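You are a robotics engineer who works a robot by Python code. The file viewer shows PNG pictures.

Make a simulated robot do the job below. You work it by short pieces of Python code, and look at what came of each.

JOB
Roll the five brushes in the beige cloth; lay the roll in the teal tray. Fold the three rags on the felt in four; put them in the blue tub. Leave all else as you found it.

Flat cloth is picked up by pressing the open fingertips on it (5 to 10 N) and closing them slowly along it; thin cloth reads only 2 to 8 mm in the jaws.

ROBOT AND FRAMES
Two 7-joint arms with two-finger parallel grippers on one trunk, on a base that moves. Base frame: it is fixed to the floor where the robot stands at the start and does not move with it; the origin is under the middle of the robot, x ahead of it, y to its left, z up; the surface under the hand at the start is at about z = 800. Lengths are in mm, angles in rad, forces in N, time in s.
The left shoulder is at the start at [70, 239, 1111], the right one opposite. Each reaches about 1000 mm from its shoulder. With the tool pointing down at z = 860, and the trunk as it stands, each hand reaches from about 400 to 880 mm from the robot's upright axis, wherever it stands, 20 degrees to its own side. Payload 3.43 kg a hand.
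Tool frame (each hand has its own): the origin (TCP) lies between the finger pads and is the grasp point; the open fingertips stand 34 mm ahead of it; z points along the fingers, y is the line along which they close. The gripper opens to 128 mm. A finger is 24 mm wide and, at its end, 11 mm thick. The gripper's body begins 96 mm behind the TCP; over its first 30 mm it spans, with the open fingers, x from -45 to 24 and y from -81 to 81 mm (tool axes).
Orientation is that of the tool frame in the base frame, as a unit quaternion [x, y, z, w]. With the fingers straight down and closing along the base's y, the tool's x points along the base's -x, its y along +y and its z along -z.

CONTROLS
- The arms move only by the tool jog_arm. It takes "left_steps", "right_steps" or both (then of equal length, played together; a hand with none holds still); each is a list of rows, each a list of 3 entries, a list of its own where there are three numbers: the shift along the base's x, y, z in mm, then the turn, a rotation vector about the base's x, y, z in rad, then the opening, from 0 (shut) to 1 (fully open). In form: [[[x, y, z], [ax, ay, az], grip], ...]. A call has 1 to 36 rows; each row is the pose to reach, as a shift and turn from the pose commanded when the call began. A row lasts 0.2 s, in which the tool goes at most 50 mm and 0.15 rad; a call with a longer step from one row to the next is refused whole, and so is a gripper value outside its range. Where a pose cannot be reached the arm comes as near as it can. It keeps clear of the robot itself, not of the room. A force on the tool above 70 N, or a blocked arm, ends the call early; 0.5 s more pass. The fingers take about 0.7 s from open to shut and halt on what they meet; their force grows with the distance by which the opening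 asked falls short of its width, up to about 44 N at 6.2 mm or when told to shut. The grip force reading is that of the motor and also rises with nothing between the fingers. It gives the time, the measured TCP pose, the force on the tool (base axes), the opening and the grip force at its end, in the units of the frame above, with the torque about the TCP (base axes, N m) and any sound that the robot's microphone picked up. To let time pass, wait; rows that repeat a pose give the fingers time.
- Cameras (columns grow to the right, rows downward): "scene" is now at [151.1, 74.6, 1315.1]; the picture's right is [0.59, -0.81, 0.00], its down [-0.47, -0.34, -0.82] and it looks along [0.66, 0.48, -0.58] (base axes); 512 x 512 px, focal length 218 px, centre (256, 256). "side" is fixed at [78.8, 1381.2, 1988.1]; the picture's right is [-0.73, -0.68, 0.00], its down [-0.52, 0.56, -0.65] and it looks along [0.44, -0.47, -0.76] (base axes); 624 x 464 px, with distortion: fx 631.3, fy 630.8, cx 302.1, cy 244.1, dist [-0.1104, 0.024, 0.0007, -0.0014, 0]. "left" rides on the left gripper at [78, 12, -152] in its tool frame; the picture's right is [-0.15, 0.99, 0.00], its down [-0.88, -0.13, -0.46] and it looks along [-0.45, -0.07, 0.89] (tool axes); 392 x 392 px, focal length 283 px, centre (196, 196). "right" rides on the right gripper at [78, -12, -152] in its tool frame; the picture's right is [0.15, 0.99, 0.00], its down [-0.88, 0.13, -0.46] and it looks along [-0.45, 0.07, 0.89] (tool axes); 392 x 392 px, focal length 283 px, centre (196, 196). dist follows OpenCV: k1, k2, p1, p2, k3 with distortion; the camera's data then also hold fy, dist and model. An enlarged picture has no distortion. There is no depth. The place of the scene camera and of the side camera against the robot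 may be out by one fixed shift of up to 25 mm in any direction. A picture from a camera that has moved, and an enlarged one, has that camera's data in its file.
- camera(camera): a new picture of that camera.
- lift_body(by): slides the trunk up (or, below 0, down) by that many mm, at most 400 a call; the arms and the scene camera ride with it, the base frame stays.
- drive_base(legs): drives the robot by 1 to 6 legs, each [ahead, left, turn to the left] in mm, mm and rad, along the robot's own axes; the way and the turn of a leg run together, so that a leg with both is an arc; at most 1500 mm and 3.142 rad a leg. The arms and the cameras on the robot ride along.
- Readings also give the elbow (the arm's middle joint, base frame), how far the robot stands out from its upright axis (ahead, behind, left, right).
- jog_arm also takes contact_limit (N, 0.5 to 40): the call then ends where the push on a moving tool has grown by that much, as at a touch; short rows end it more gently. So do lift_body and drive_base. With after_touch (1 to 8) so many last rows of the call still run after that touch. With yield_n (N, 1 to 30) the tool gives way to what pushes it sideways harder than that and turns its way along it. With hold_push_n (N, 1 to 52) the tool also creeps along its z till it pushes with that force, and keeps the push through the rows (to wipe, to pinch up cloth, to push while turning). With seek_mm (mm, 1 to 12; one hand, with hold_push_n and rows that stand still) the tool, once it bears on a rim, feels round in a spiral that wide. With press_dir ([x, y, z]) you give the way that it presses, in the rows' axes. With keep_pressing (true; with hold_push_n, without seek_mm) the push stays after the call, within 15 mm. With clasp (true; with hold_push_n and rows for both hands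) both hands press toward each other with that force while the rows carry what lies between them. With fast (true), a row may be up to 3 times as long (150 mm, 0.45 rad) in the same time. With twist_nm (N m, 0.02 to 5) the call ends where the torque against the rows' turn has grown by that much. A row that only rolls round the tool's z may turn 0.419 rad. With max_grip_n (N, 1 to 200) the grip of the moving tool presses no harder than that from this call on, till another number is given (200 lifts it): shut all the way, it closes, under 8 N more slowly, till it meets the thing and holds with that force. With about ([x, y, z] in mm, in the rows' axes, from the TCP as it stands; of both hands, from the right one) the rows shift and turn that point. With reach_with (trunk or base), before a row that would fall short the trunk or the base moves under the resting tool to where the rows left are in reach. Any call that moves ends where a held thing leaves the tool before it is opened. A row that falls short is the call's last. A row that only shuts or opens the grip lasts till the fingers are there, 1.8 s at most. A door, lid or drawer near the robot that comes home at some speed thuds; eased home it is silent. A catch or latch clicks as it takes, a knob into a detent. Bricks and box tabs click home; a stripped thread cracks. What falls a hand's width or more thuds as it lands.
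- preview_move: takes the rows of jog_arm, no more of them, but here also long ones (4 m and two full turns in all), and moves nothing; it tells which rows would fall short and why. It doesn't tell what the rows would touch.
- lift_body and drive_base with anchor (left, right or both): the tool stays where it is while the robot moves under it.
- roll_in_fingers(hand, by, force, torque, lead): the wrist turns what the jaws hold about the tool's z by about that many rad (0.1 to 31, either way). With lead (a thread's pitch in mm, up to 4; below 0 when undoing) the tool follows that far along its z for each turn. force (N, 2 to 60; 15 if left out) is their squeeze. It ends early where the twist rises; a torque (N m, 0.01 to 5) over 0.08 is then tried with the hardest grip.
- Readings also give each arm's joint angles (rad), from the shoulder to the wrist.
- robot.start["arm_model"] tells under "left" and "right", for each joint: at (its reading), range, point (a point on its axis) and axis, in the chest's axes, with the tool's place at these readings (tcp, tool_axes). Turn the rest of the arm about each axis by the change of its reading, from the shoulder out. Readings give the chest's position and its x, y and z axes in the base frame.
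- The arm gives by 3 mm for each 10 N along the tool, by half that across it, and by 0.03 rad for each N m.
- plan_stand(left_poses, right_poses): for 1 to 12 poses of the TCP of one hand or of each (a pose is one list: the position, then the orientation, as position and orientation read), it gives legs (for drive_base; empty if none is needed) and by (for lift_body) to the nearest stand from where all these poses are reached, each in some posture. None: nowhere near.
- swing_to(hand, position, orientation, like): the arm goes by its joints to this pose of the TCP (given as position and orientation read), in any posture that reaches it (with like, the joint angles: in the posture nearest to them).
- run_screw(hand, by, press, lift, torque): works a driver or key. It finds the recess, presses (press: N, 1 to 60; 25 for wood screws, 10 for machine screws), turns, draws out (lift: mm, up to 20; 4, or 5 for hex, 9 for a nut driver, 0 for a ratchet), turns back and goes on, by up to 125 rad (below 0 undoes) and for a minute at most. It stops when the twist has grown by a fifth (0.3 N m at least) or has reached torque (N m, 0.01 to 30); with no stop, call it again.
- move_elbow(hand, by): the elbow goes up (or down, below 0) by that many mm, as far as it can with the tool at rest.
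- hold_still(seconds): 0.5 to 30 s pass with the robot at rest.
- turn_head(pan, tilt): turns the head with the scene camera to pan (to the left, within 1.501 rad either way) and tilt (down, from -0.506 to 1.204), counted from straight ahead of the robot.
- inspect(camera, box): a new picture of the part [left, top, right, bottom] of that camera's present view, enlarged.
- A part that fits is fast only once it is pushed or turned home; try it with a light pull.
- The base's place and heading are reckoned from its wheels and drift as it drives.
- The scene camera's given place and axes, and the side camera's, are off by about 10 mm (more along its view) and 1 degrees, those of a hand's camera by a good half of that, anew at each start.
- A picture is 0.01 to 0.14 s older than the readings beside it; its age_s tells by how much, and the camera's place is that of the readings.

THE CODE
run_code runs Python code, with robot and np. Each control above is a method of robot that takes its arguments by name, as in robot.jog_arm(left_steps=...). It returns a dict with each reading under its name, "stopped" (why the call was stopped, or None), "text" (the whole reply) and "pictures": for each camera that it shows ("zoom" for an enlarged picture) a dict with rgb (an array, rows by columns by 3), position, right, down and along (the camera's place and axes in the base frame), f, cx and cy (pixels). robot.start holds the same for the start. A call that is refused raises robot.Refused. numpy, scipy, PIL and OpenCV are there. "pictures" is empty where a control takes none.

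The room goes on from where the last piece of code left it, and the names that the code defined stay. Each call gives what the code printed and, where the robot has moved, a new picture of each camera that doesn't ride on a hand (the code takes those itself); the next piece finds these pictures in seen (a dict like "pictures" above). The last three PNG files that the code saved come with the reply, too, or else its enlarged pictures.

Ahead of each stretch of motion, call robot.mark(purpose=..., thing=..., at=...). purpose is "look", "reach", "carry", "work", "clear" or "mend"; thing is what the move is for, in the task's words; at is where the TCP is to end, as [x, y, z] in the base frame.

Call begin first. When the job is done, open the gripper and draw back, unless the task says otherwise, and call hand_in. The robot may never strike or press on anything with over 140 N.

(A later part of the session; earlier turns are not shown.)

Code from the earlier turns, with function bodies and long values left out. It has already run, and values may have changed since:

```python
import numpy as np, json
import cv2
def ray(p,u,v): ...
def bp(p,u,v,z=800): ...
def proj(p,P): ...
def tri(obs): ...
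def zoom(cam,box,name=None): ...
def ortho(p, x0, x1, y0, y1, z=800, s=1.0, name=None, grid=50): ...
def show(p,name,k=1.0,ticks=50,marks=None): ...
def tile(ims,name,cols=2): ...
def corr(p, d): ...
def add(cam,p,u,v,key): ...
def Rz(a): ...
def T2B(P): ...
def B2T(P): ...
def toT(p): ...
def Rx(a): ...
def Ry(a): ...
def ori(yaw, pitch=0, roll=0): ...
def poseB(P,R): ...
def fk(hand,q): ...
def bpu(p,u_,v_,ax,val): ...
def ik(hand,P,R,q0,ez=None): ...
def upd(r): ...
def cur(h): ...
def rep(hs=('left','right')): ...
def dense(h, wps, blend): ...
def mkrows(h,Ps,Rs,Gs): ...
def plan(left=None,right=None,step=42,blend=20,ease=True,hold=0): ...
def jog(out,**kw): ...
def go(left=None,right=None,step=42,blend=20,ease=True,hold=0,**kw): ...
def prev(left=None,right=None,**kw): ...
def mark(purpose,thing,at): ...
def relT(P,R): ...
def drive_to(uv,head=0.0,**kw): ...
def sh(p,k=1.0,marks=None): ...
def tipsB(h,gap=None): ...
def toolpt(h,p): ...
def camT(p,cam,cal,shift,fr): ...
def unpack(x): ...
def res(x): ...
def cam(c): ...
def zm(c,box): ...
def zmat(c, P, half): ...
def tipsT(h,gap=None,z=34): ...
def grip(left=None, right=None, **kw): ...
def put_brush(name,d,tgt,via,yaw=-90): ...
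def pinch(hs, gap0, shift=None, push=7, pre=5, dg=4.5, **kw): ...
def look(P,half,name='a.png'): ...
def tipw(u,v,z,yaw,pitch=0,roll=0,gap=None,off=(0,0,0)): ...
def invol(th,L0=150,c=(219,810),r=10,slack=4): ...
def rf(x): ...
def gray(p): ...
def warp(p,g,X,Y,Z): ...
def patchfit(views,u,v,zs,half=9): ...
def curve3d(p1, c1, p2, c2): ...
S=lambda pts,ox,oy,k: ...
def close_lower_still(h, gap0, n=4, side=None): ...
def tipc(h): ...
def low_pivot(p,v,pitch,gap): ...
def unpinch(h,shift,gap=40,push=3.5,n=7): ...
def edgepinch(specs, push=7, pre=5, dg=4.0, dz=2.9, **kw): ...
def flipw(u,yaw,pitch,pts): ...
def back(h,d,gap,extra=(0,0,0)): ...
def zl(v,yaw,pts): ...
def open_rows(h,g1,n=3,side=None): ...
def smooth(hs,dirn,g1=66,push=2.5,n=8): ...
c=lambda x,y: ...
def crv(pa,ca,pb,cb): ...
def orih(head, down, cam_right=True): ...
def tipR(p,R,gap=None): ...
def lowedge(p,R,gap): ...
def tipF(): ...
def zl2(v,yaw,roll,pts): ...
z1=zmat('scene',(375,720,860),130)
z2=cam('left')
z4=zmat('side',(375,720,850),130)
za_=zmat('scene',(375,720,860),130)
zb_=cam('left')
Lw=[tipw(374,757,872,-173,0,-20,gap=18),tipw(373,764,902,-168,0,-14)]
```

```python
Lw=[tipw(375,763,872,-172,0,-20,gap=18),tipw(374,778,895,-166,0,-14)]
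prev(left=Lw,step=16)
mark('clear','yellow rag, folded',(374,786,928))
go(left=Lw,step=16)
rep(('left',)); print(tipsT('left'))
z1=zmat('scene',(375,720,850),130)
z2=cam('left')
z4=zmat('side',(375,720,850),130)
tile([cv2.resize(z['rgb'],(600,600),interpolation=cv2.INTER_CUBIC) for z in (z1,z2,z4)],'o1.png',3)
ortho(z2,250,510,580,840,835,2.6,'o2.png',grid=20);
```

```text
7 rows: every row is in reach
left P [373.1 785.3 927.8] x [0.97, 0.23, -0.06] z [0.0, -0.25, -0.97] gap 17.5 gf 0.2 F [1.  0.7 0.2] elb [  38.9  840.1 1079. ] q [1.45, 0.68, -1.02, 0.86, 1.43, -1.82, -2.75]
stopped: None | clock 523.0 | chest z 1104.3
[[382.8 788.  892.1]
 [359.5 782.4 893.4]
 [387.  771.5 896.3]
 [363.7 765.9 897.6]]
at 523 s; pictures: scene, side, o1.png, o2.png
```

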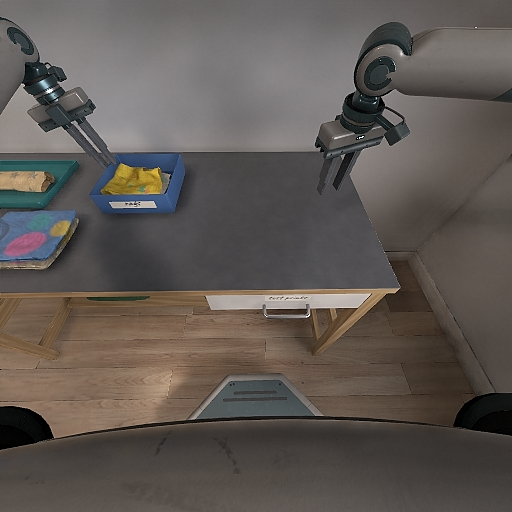

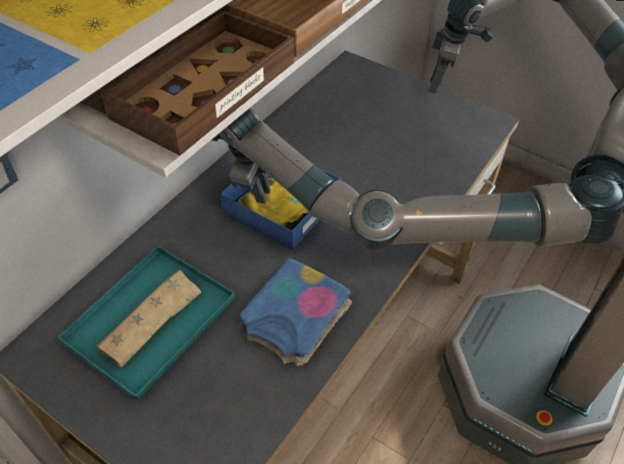

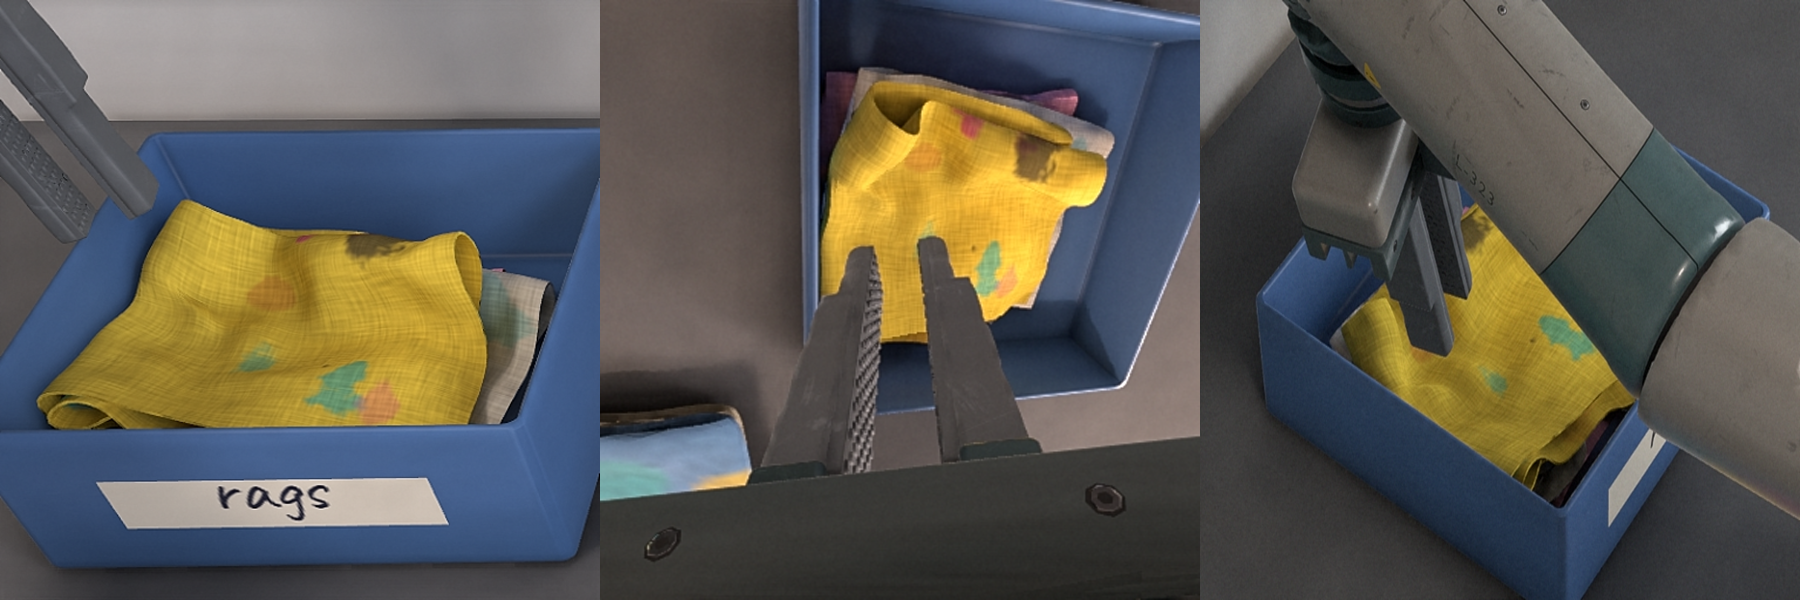

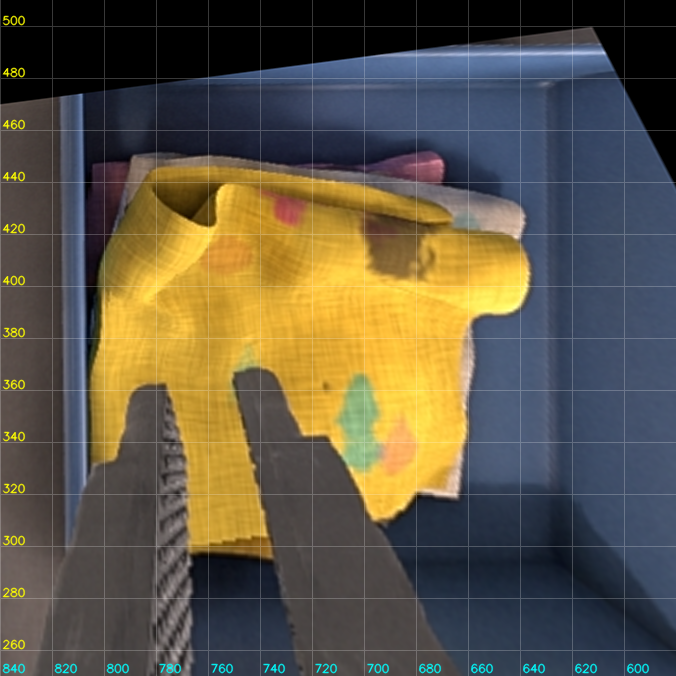

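```python
s1=zmat('scene',(420,725,850),100); l1=zmat('left',(410,725,845),95)
A=cv2.resize(s1['rgb'],(900,900),interpolation=cv2.INTER_CUBIC); B=cv2.resize(l1['rgb'],(900,900),interpolation=cv2.INTER_CUBIC)
print(s1['rgb'].shape,l1['rgb'].shape)
tile([A,B],'o1.png',2)
```

```text
(512, 512, 3) (392, 392, 3)
at 523 s; pictures: o1.png
```

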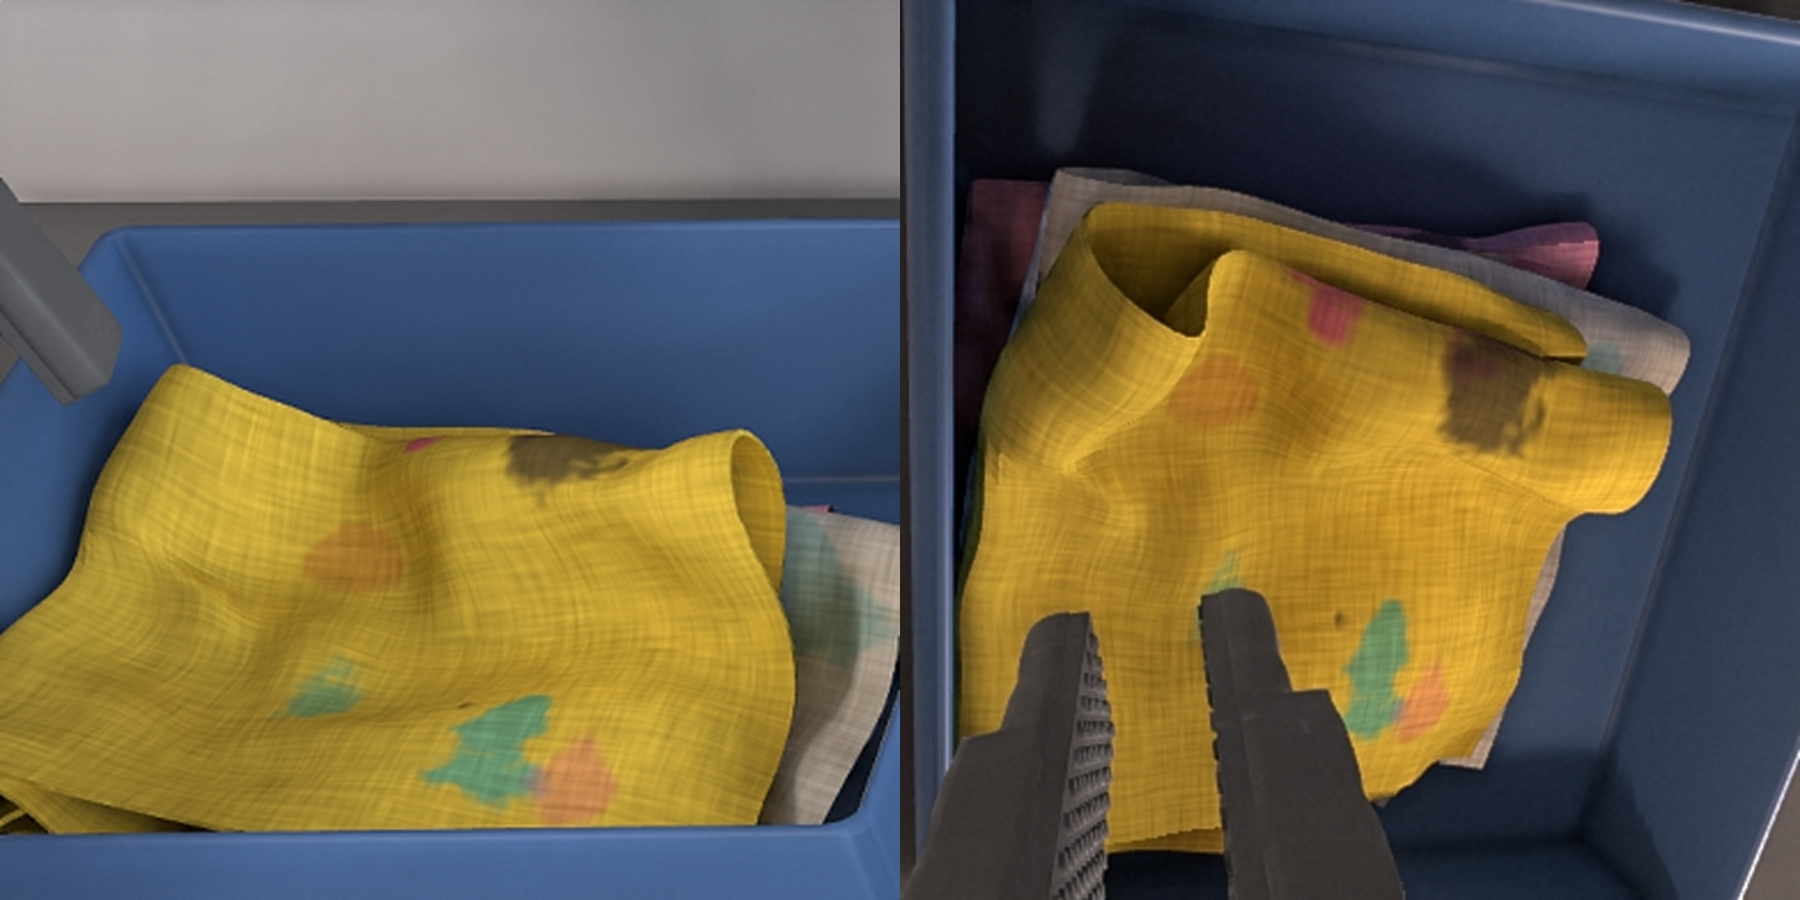

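```python
def T_(a,b): 
    P_,e=tri([(s1,a[0]*512/900,a[1]*512/900),(l1,(b[0]-900)*392/900,b[1]*392/900)]); return np.round(P_,1),np.round(e,1)
print('far-left tip',T_((178,365),(1192,335)))
print('far-right loop top',T_((742,431),(1668,440)))
print('dot',T_((465,705),(1339,618)))
print('orange',T_((355,560),(1213,392)))
print('pink',T_((420,447),(1332,342)))
print('green tip',T_((540,697),(1395,602)))
print('brown',T_((512,470),(1452,435)))
```

```text
far-left tip (array([424.5, 773.3, 871.7]), array([3.8, 3.8]))
far-right loop top (array([412.3, 657.2, 860.1]), array([0.7, 0.7]))
dot (array([359.4, 712.8, 830.2]), array([0.7, 0.7]))
orange (array([411.1, 752.4, 831.1]), array([0.6, 0.6]))
pink (array([425.2, 734.6, 849.6]), array([0.1, 0.1]))
green tip (array([363.4, 698.2, 829.4]), array([0.8, 0.8]))
brown (array([409. , 707.1, 854.5]), array([0.8, 0.8]))
at 523 s; pictures: none, as the robot has not moved
```

```python
Lw=[tipw(388,752,878,-148,-4,-3,gap=17.5),tipw(398,750,848,-137,-7,3),tipw(415,764,843,-135,-7,3),tipw(431,777,840,-135,-7,3)]
prev(left=Lw,step=14,blend=10)
prev(left=Lw+[tipw(431,777,826,-135,-7,3)],step=14,blend=10)
```

```text
18 rows: every row is in reach
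19 rows: every row is in reach
at 523 s; pictures: scene, side
```

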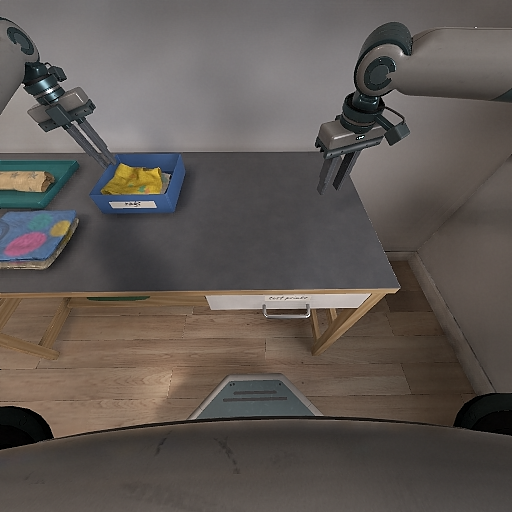

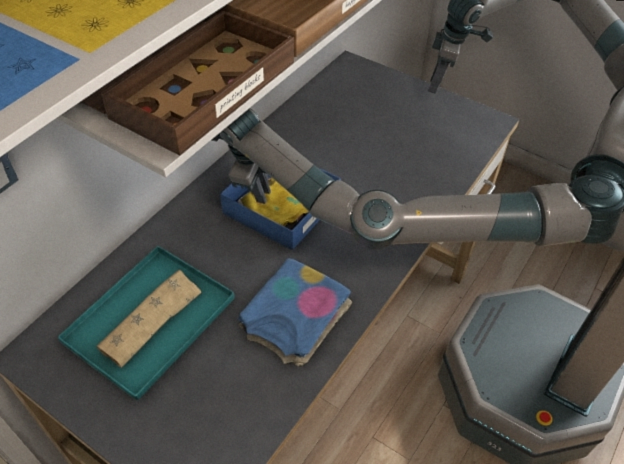

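```python
Lw=[tipw(390,754,876,-146,-5,-2,gap=17.5),tipw(403,754,858,-137,-7,3),tipw(419,767,852,-135,-7,3),tipw(431,776,843,-135,-7,3)]
mark('work','yellow rag: lay its raised corner flat',(427,774,860))
go(left=Lw,step=18,blend=10)
rep(('left',))
za_=zmat('scene',(410,740,850),110); zb_=cam('left')
tile([cv2.resize(z['rgb'],(700,700),interpolation=cv2.INTER_CUBIC) for z in (za_,zb_)],'o1.png',2)
print(tipsT('left'))
```

```text
left P [426.8 774.6 877.7] x [0.7, 0.7, 0.12] z [0.12, 0.05, -0.99] gap 17.5 gf 0.1 F [ 0.4 -0.2 -0.2] elb [  62.9  800.7 1062. ] q [1.42, 0.58, -1.1, 0.86, 1.14, -1.66, -2.16]
stopped: None | clock 526.4 | chest z 1104.3
[[433.  790.9 845. ]
 [416.2 774.1 842.2]
 [445.3 778.5 845.8]
 [428.5 761.7 843. ]]
at 526 s; pictures: scene, side, o1.png
```

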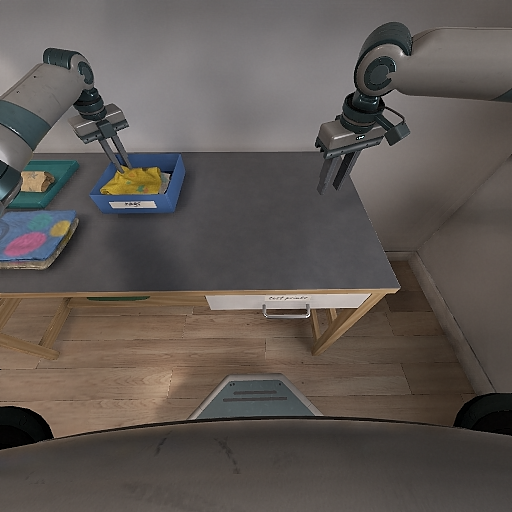

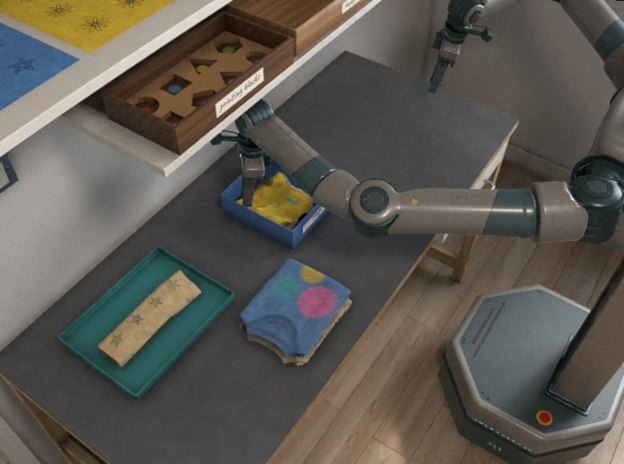

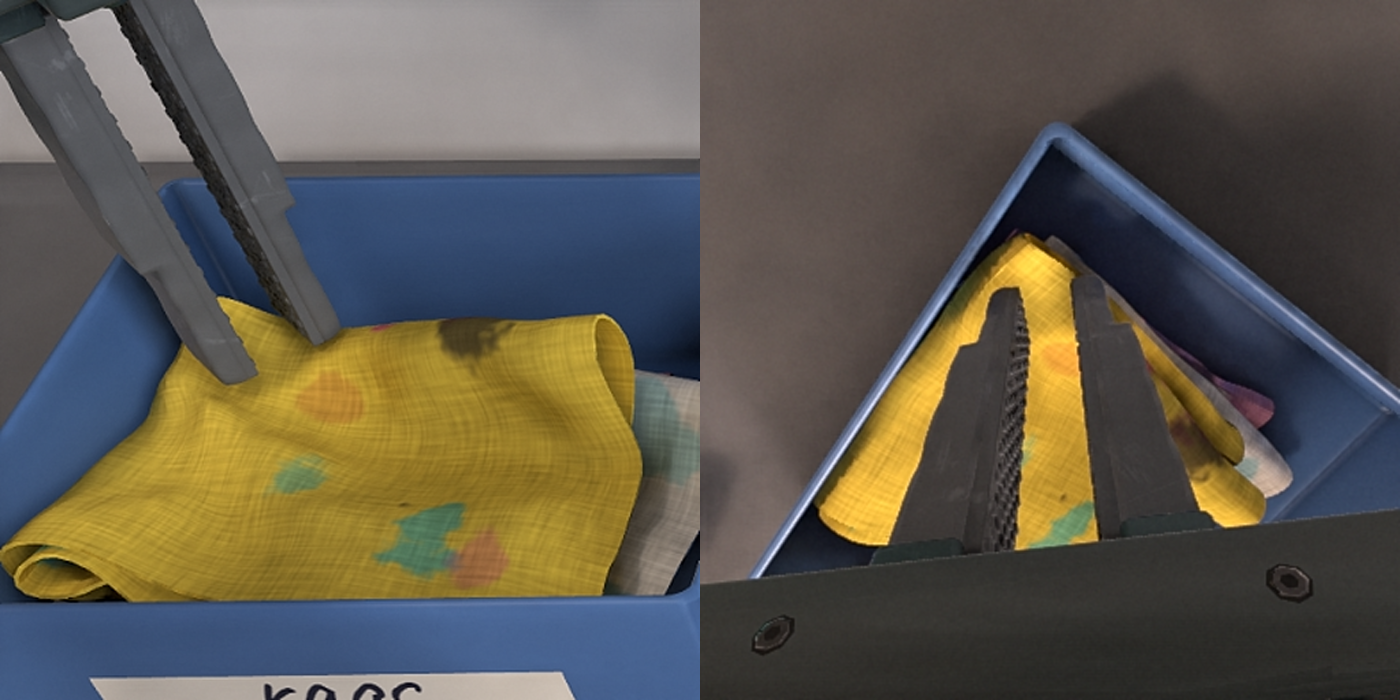

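```python
mark('work','yellow rag: press its corner flat',(426,773,850))
go(left=[tipw(430,775,808,-135,-4,1,gap=17.5)],step=9,ease=False,contact_limit=4)
rep(('left',)); print(tipc('left'))
mark('work','yellow rag: flatten its far edge',(412,730,910))
go(left=[tipw(429,773,855,-135,-4,1,gap=17.5),tipw(416,735,878,-145,-4,0)],step=24,blend=12)
s1=zmat('scene',(400,725,850),120); l1=cam('left')
tile([cv2.resize(z['rgb'],(800,800),interpolation=cv2.INTER_CUBIC) for z in (s1,l1)],'o1.png',2)
ortho(l1,250,510,580,840,838,2.6,'o2.png',grid=20);
```

```text
STOP: stopped in row 4 (left hand): the force on the tool changed by as much as was asked; the commanded pose now lies on the row's line, as far along as the tool got
left P [428.3 774.3 852.5] x [0.71, 0.71, 0.07] z [0.08, 0.03, -1.0] gap 17.5 gf 0.0 F [-0.2  0.2  2.2] elb [  68.7  786.6 1054. ] q [1.4, 0.54, -1.1, 0.76, 1.15, -1.64, -2.22]
stopped: stopped in row 4 (left hand): the force on the tool changed by as much as was asked; the commanded pose now lies on the row's line, as far along as the tool got | clock 528.4 | chest z 1104.2
[430.9 775.1 818.6]
at 530 s; pictures: scene, side, o1.png, o2.png
```

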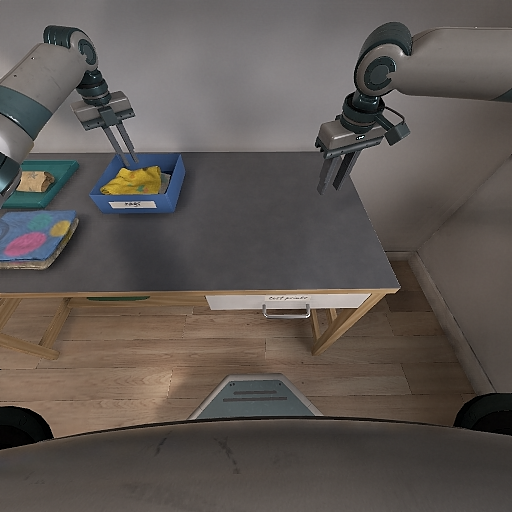

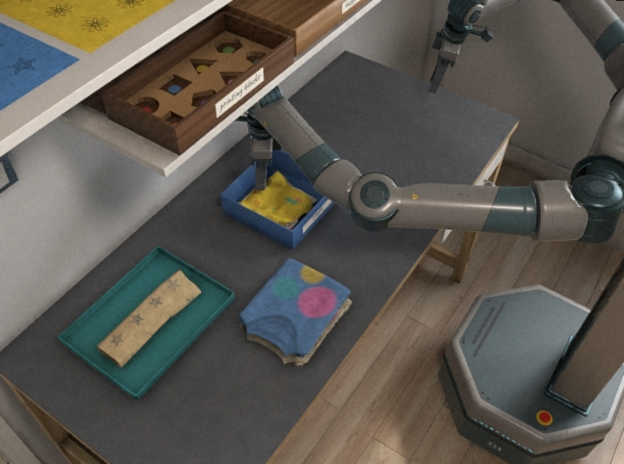

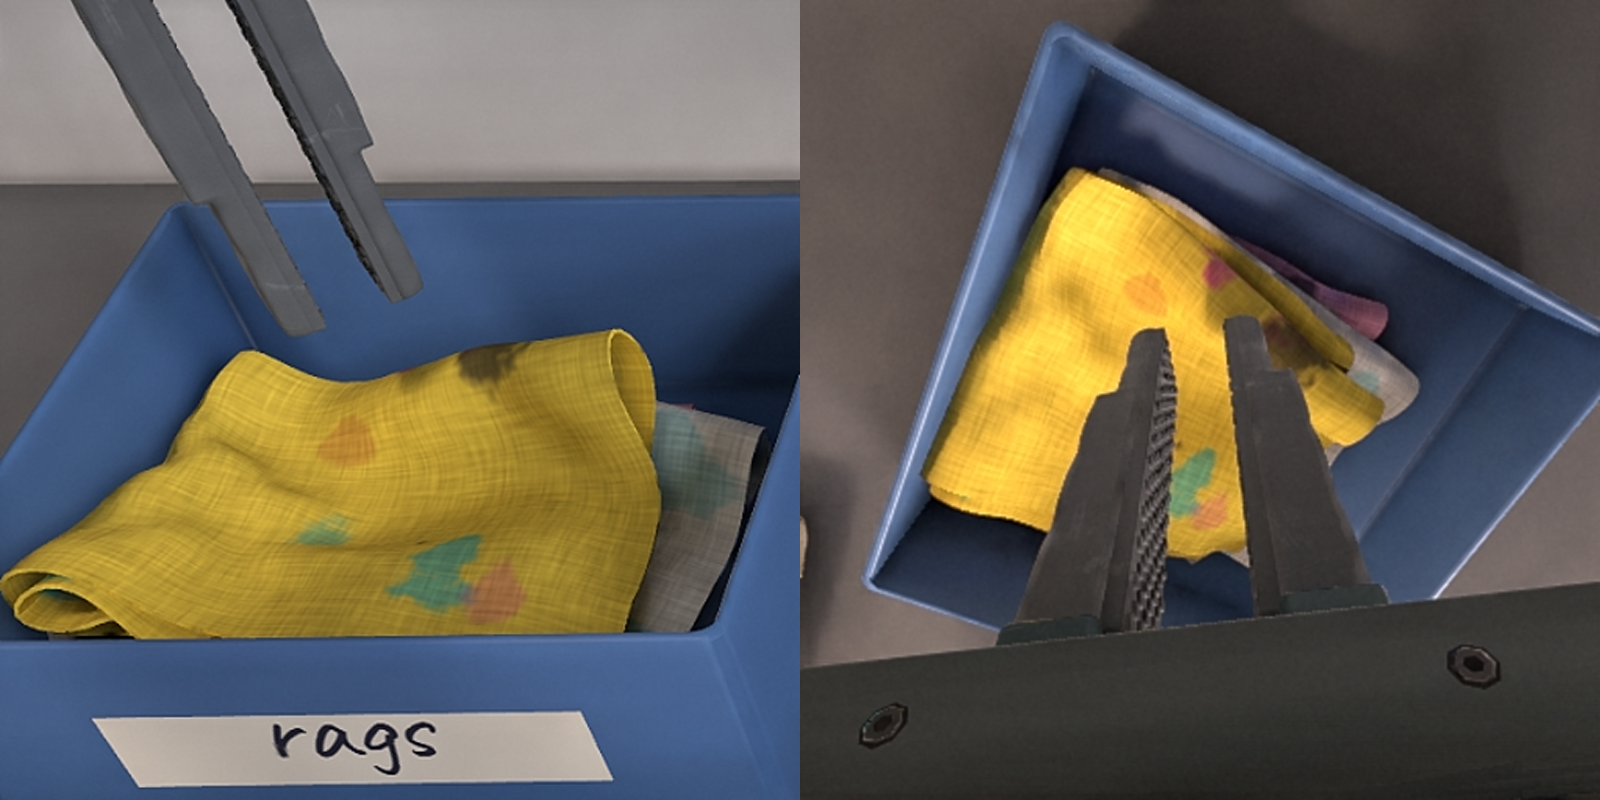

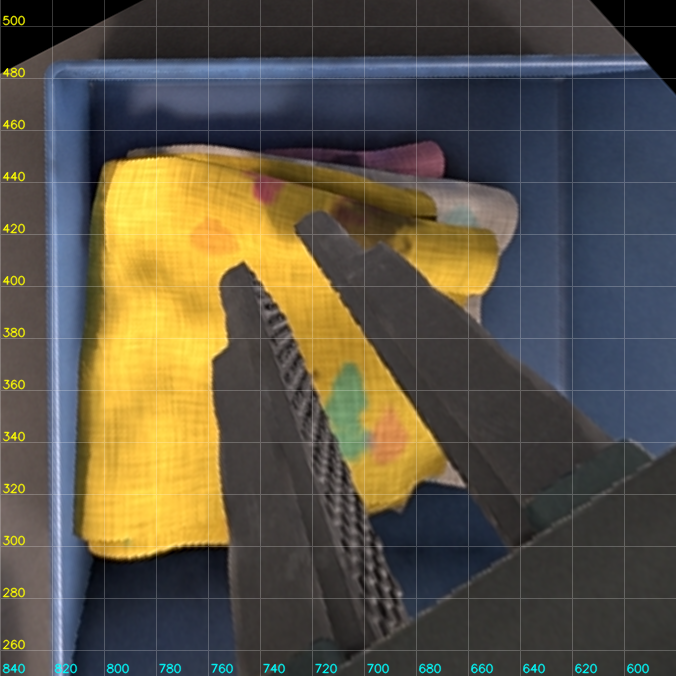

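```python
Lw=[tipw(392,698,872,-158,-5,0,gap=22),tipw(385,682,858,-165,-6,0),tipw(404,680,853,-165,-6,0),tipw(424,679,843,-165,-5,0)]
prev(left=Lw,step=18,blend=10)
mark('work','yellow rag: flatten its far edge',(423,679,855))
go(left=Lw,step=18,blend=10)
za_=zmat('scene',(400,715,850),120); zb_=cam('left')
tile([cv2.resize(z['rgb'],(700,700),interpolation=cv2.INTER_CUBIC) for z in (za_,zb_)],'o1.png',2)
rep(('left',));print(tipsT('left'))
```

```text
10 rows: every row is in reach
left P [421.1 679.4 876.8] x [0.96, 0.25, 0.08] z [0.09, -0.0, -1.0] gap 20.5 gf 0.1 F [ 1.   0.3 -0.2] elb [  76.5  772.1 1053. ] q [1.4, 0.5, -1.1, 0.96, 1.19, -1.71, -2.52]
stopped: None | clock 532.7 | chest z 1104.3
[[433.1 692.2 843.7]
 [409.9 686.1 841.7]
 [438.2 672.4 844.2]
 [415.1 666.3 842.2]]
at 533 s; pictures: scene, side, o1.png
```

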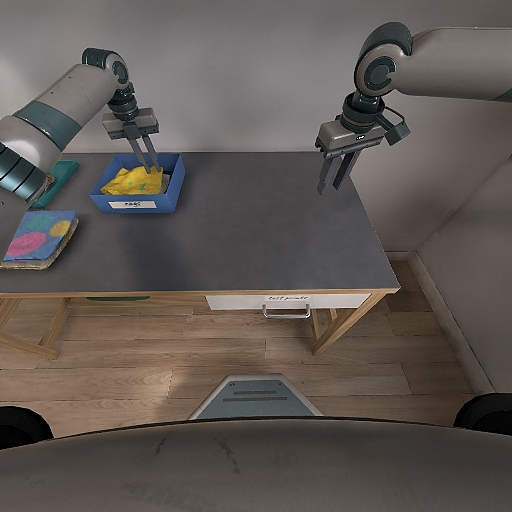

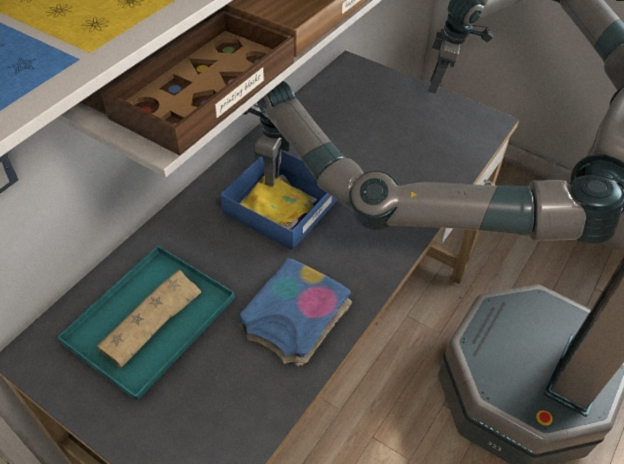

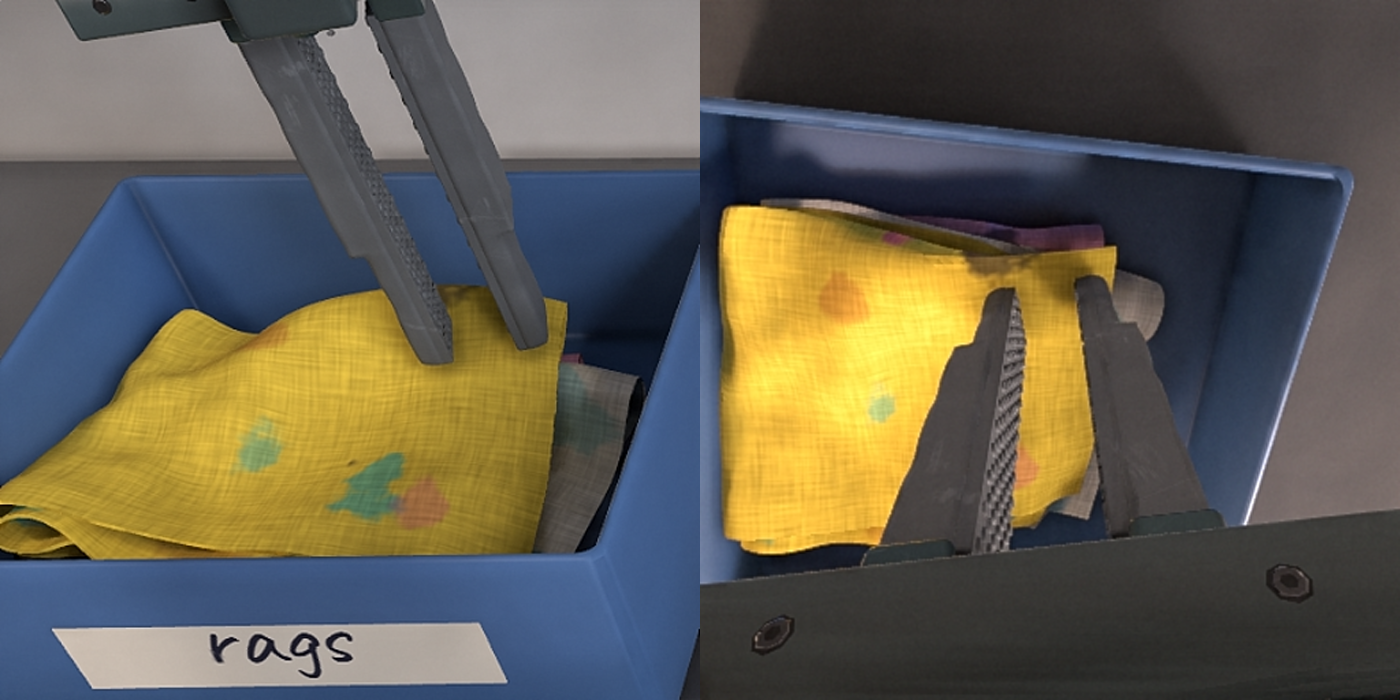

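```python
mark('work','yellow rag: press its far fold flat',(424,680,850))
go(left=[tipw(426,681,806,-165,-3,0,gap=20.5)],step=9,ease=False,contact_limit=4)
print(tipc('left'))
mark('clear','yellow rag, folded',(385,672,935))
go(left=[tipw(425,680,868,-165,-3,0,gap=20.5),tipw(388,672,902,-160,-4,0,gap=40)],step=26,blend=14)
rep(('left',))
s1=zmat('scene',(385,725,845),125); l1=cam('left')
tile([cv2.resize(z['rgb'],(800,800),interpolation=cv2.INTER_CUBIC) for z in (s1,l1)],'o1.png',2)
z4=zmat('side',(375,720,840),130)
tile([ortho(l1,250,510,580,840,835,2.6,grid=20),cv2.resize(z4['rgb'],None,fx=1.45,fy=1.45,interpolation=cv2.INTER_CUBIC)],'o2.png',2)
```

```text
STOP: stopped in row 5 (left hand): the force on the tool changed by as much as was asked; the commanded pose now lies on the row's line, as far along as the tool got
[425.3 680.  819.7]
left P [385.2 672.6 935. ] x [0.94, 0.35, 0.06] z [0.07, 0.0, -1.0] gap 39.9 gf 0.0 F [ 1.7 -0.6 -0.2] elb [  66.8  794.  1068. ] q [1.43, 0.56, -1.04, 1.14, 1.22, -1.86, -2.31]
stopped: None | clock 536.4 | chest z 1104.3
at 536 s; pictures: scene, side, o1.png, o2.png
```

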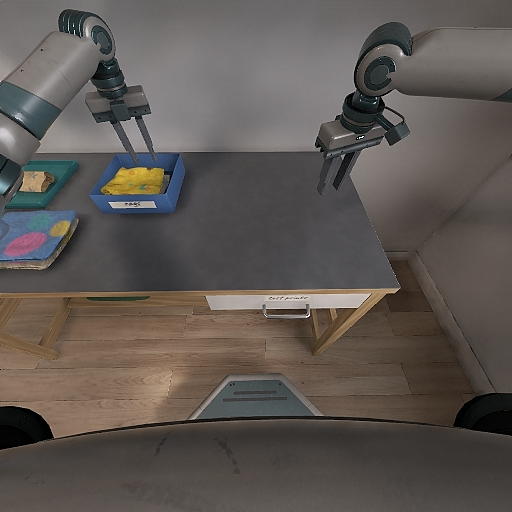

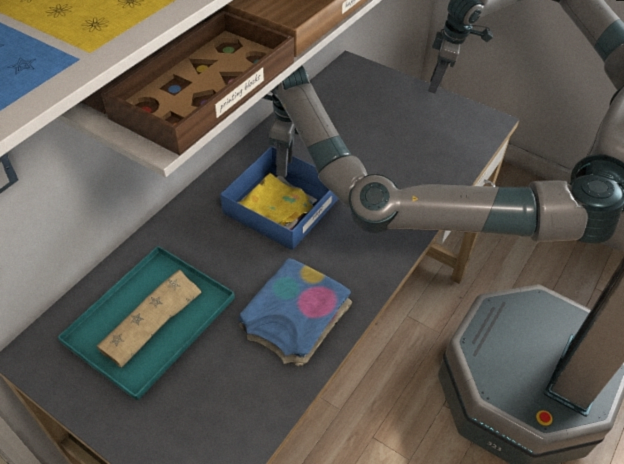

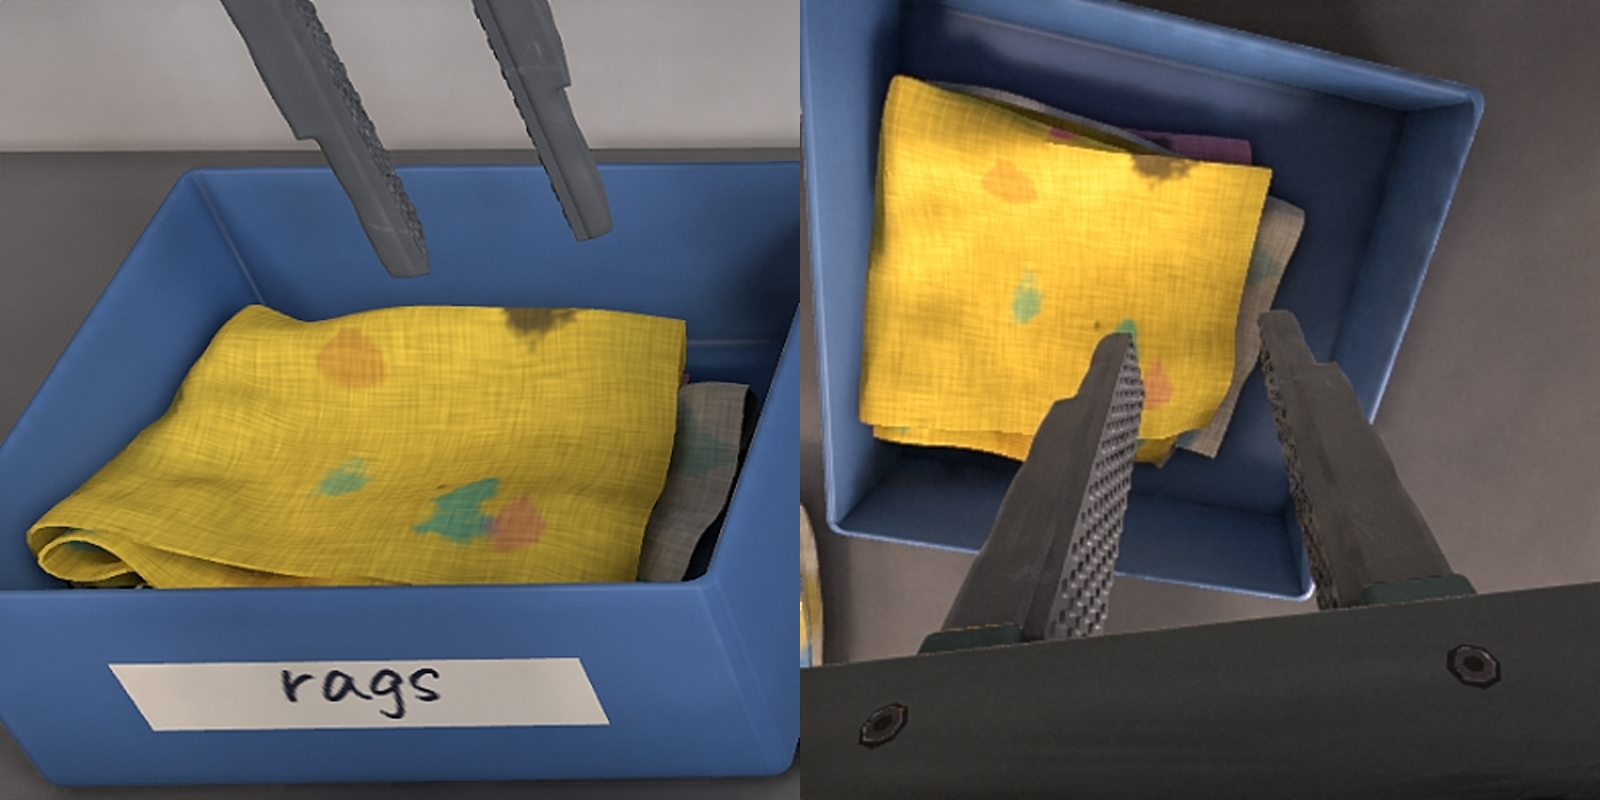

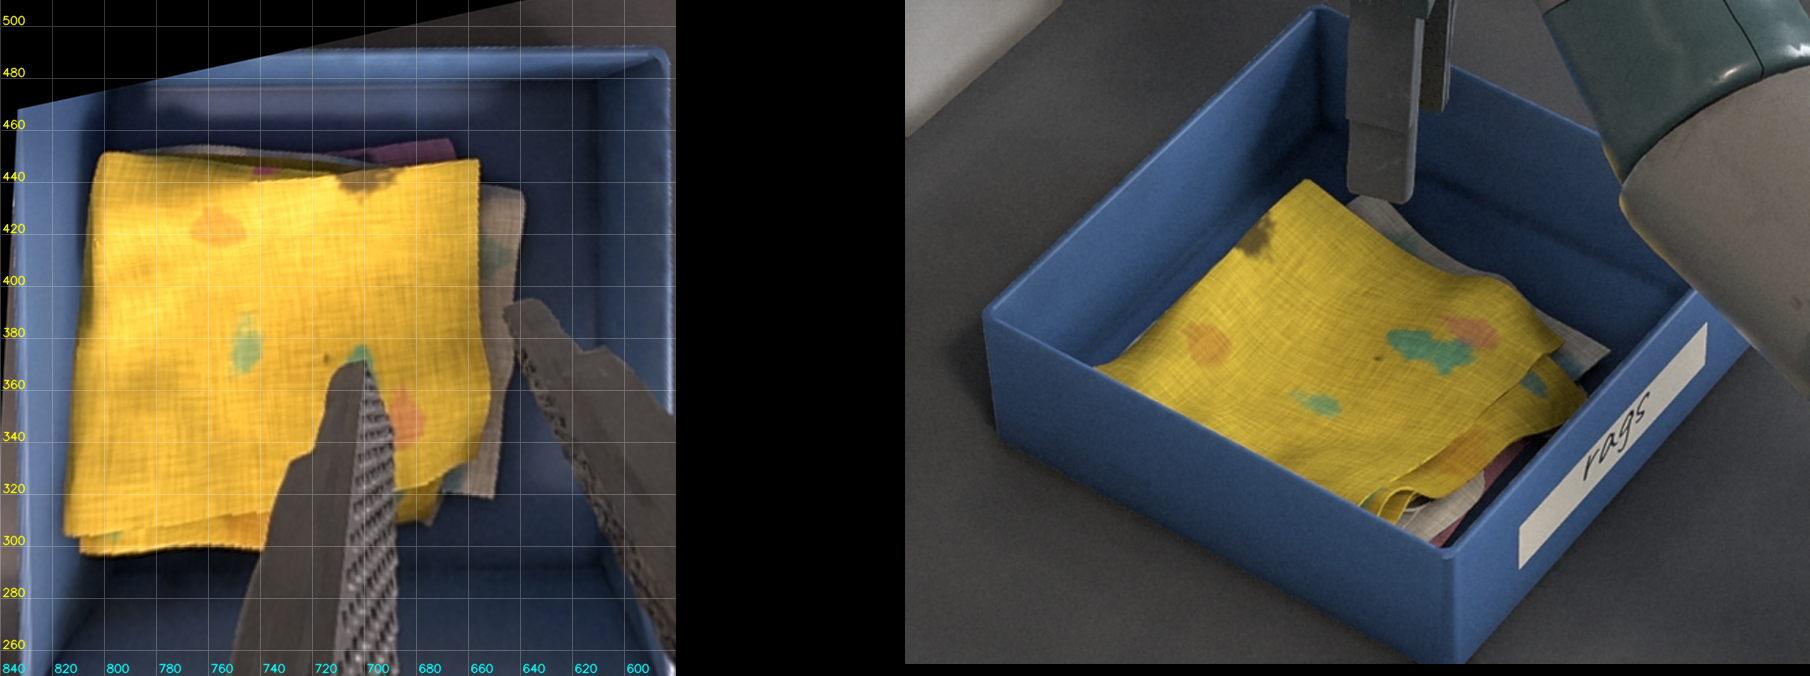

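```python
def T2_(a,b):
    P_,e=tri([(s1,a[0]*512/800,a[1]*512/800),(l1,(b[0]-800)*392/800,b[1]*392/800)]); return np.round(P_,1),np.round(e,1)
print('near-left',T2_((28,530),(861,418)))
print('far-left',T2_((250,305),(897,76)))
print('far-right',T2_((685,321),(1271,170)))
print('dot',T2_((441,487),(1098,325)))
Lw=[tipw(300,655,908,-135,0,0,gap=70),tipw(190,610,925,-100,0,0,gap=110)]
Rw=[tipw(190,150,920,20,-6,0,gap=110)]
prev(left=Lw,right=Rw,step=36)
```

```text
near-left (array([315.2, 807.2, 851.9]), array([1., 1.]))
far-left (array([451. , 797.7, 839.3]), array([0.1, 0.1]))
far-right (array([448.6, 656. , 833.8]), array([0.2, 0.2]))
dot (array([369.5, 715.4, 826.9]), array([0.5, 0.5]))
11 rows: every row is in reach
at 536 s; pictures: scene, side
```

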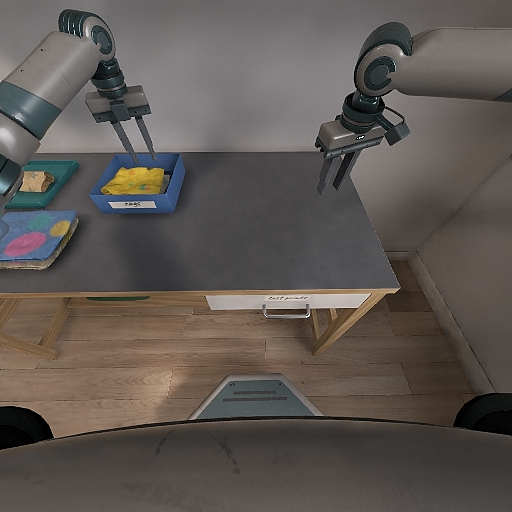

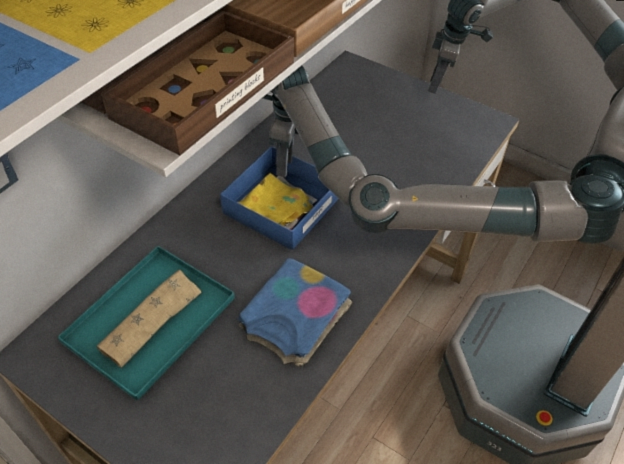

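```python
mark('clear','rags in the blue tub',(190,610,959))
go(left=Lw,right=Rw,step=36)
rep()
a=zmat('side',(410,1160,820),190); b=zmat('side',(375,705,835),150); c_=zmat('scene',(410,1160,820),190); d_=zmat('scene',(375,705,840),150)
tile([cv2.resize(z['rgb'],(700,int(700*z['rgb'].shape[0]/z['rgb'].shape[1])),interpolation=cv2.INTER_CUBIC) for z in (a,b,c_,d_)],'o1.png',2)
st=robot.start['pictures']['side']['rgb']; nw=robot.camera(camera='side')['pictures']['side']['rgb']
tile([cv2.resize(i,None,fx=1.45,fy=1.45,interpolation=cv2.INTER_CUBIC) for i in (st,nw)],'o2.png',2)
```

```text
left P [190.5 610.  959.7] x [0.18, 0.98, -0.0] z [-0.0, -0.0, -1.0] gap 109.8 gf 0.1 F [ 0.9  0.6 -0.1] elb [   1.5  884.6 1129. ] q [1.63, 0.83, -1.39, 1.9, 1.68, -1.76, -0.67]
right P [185.9 148.6 954.1] x [-0.93, -0.34, -0.1] z [0.1, -0.0, -0.99] gap 109.8 gf 0.0 F [0.1 0.9 0.2] elb [  17.3 -159.4 1192. ] q [1.85, 0.76, -1.7, 2.01, 1.68, -1.52, 0.9]
stopped: None | clock 539.9 | chest z 1104.1
at 540 s; pictures: scene, side, o1.png, o2.png
```

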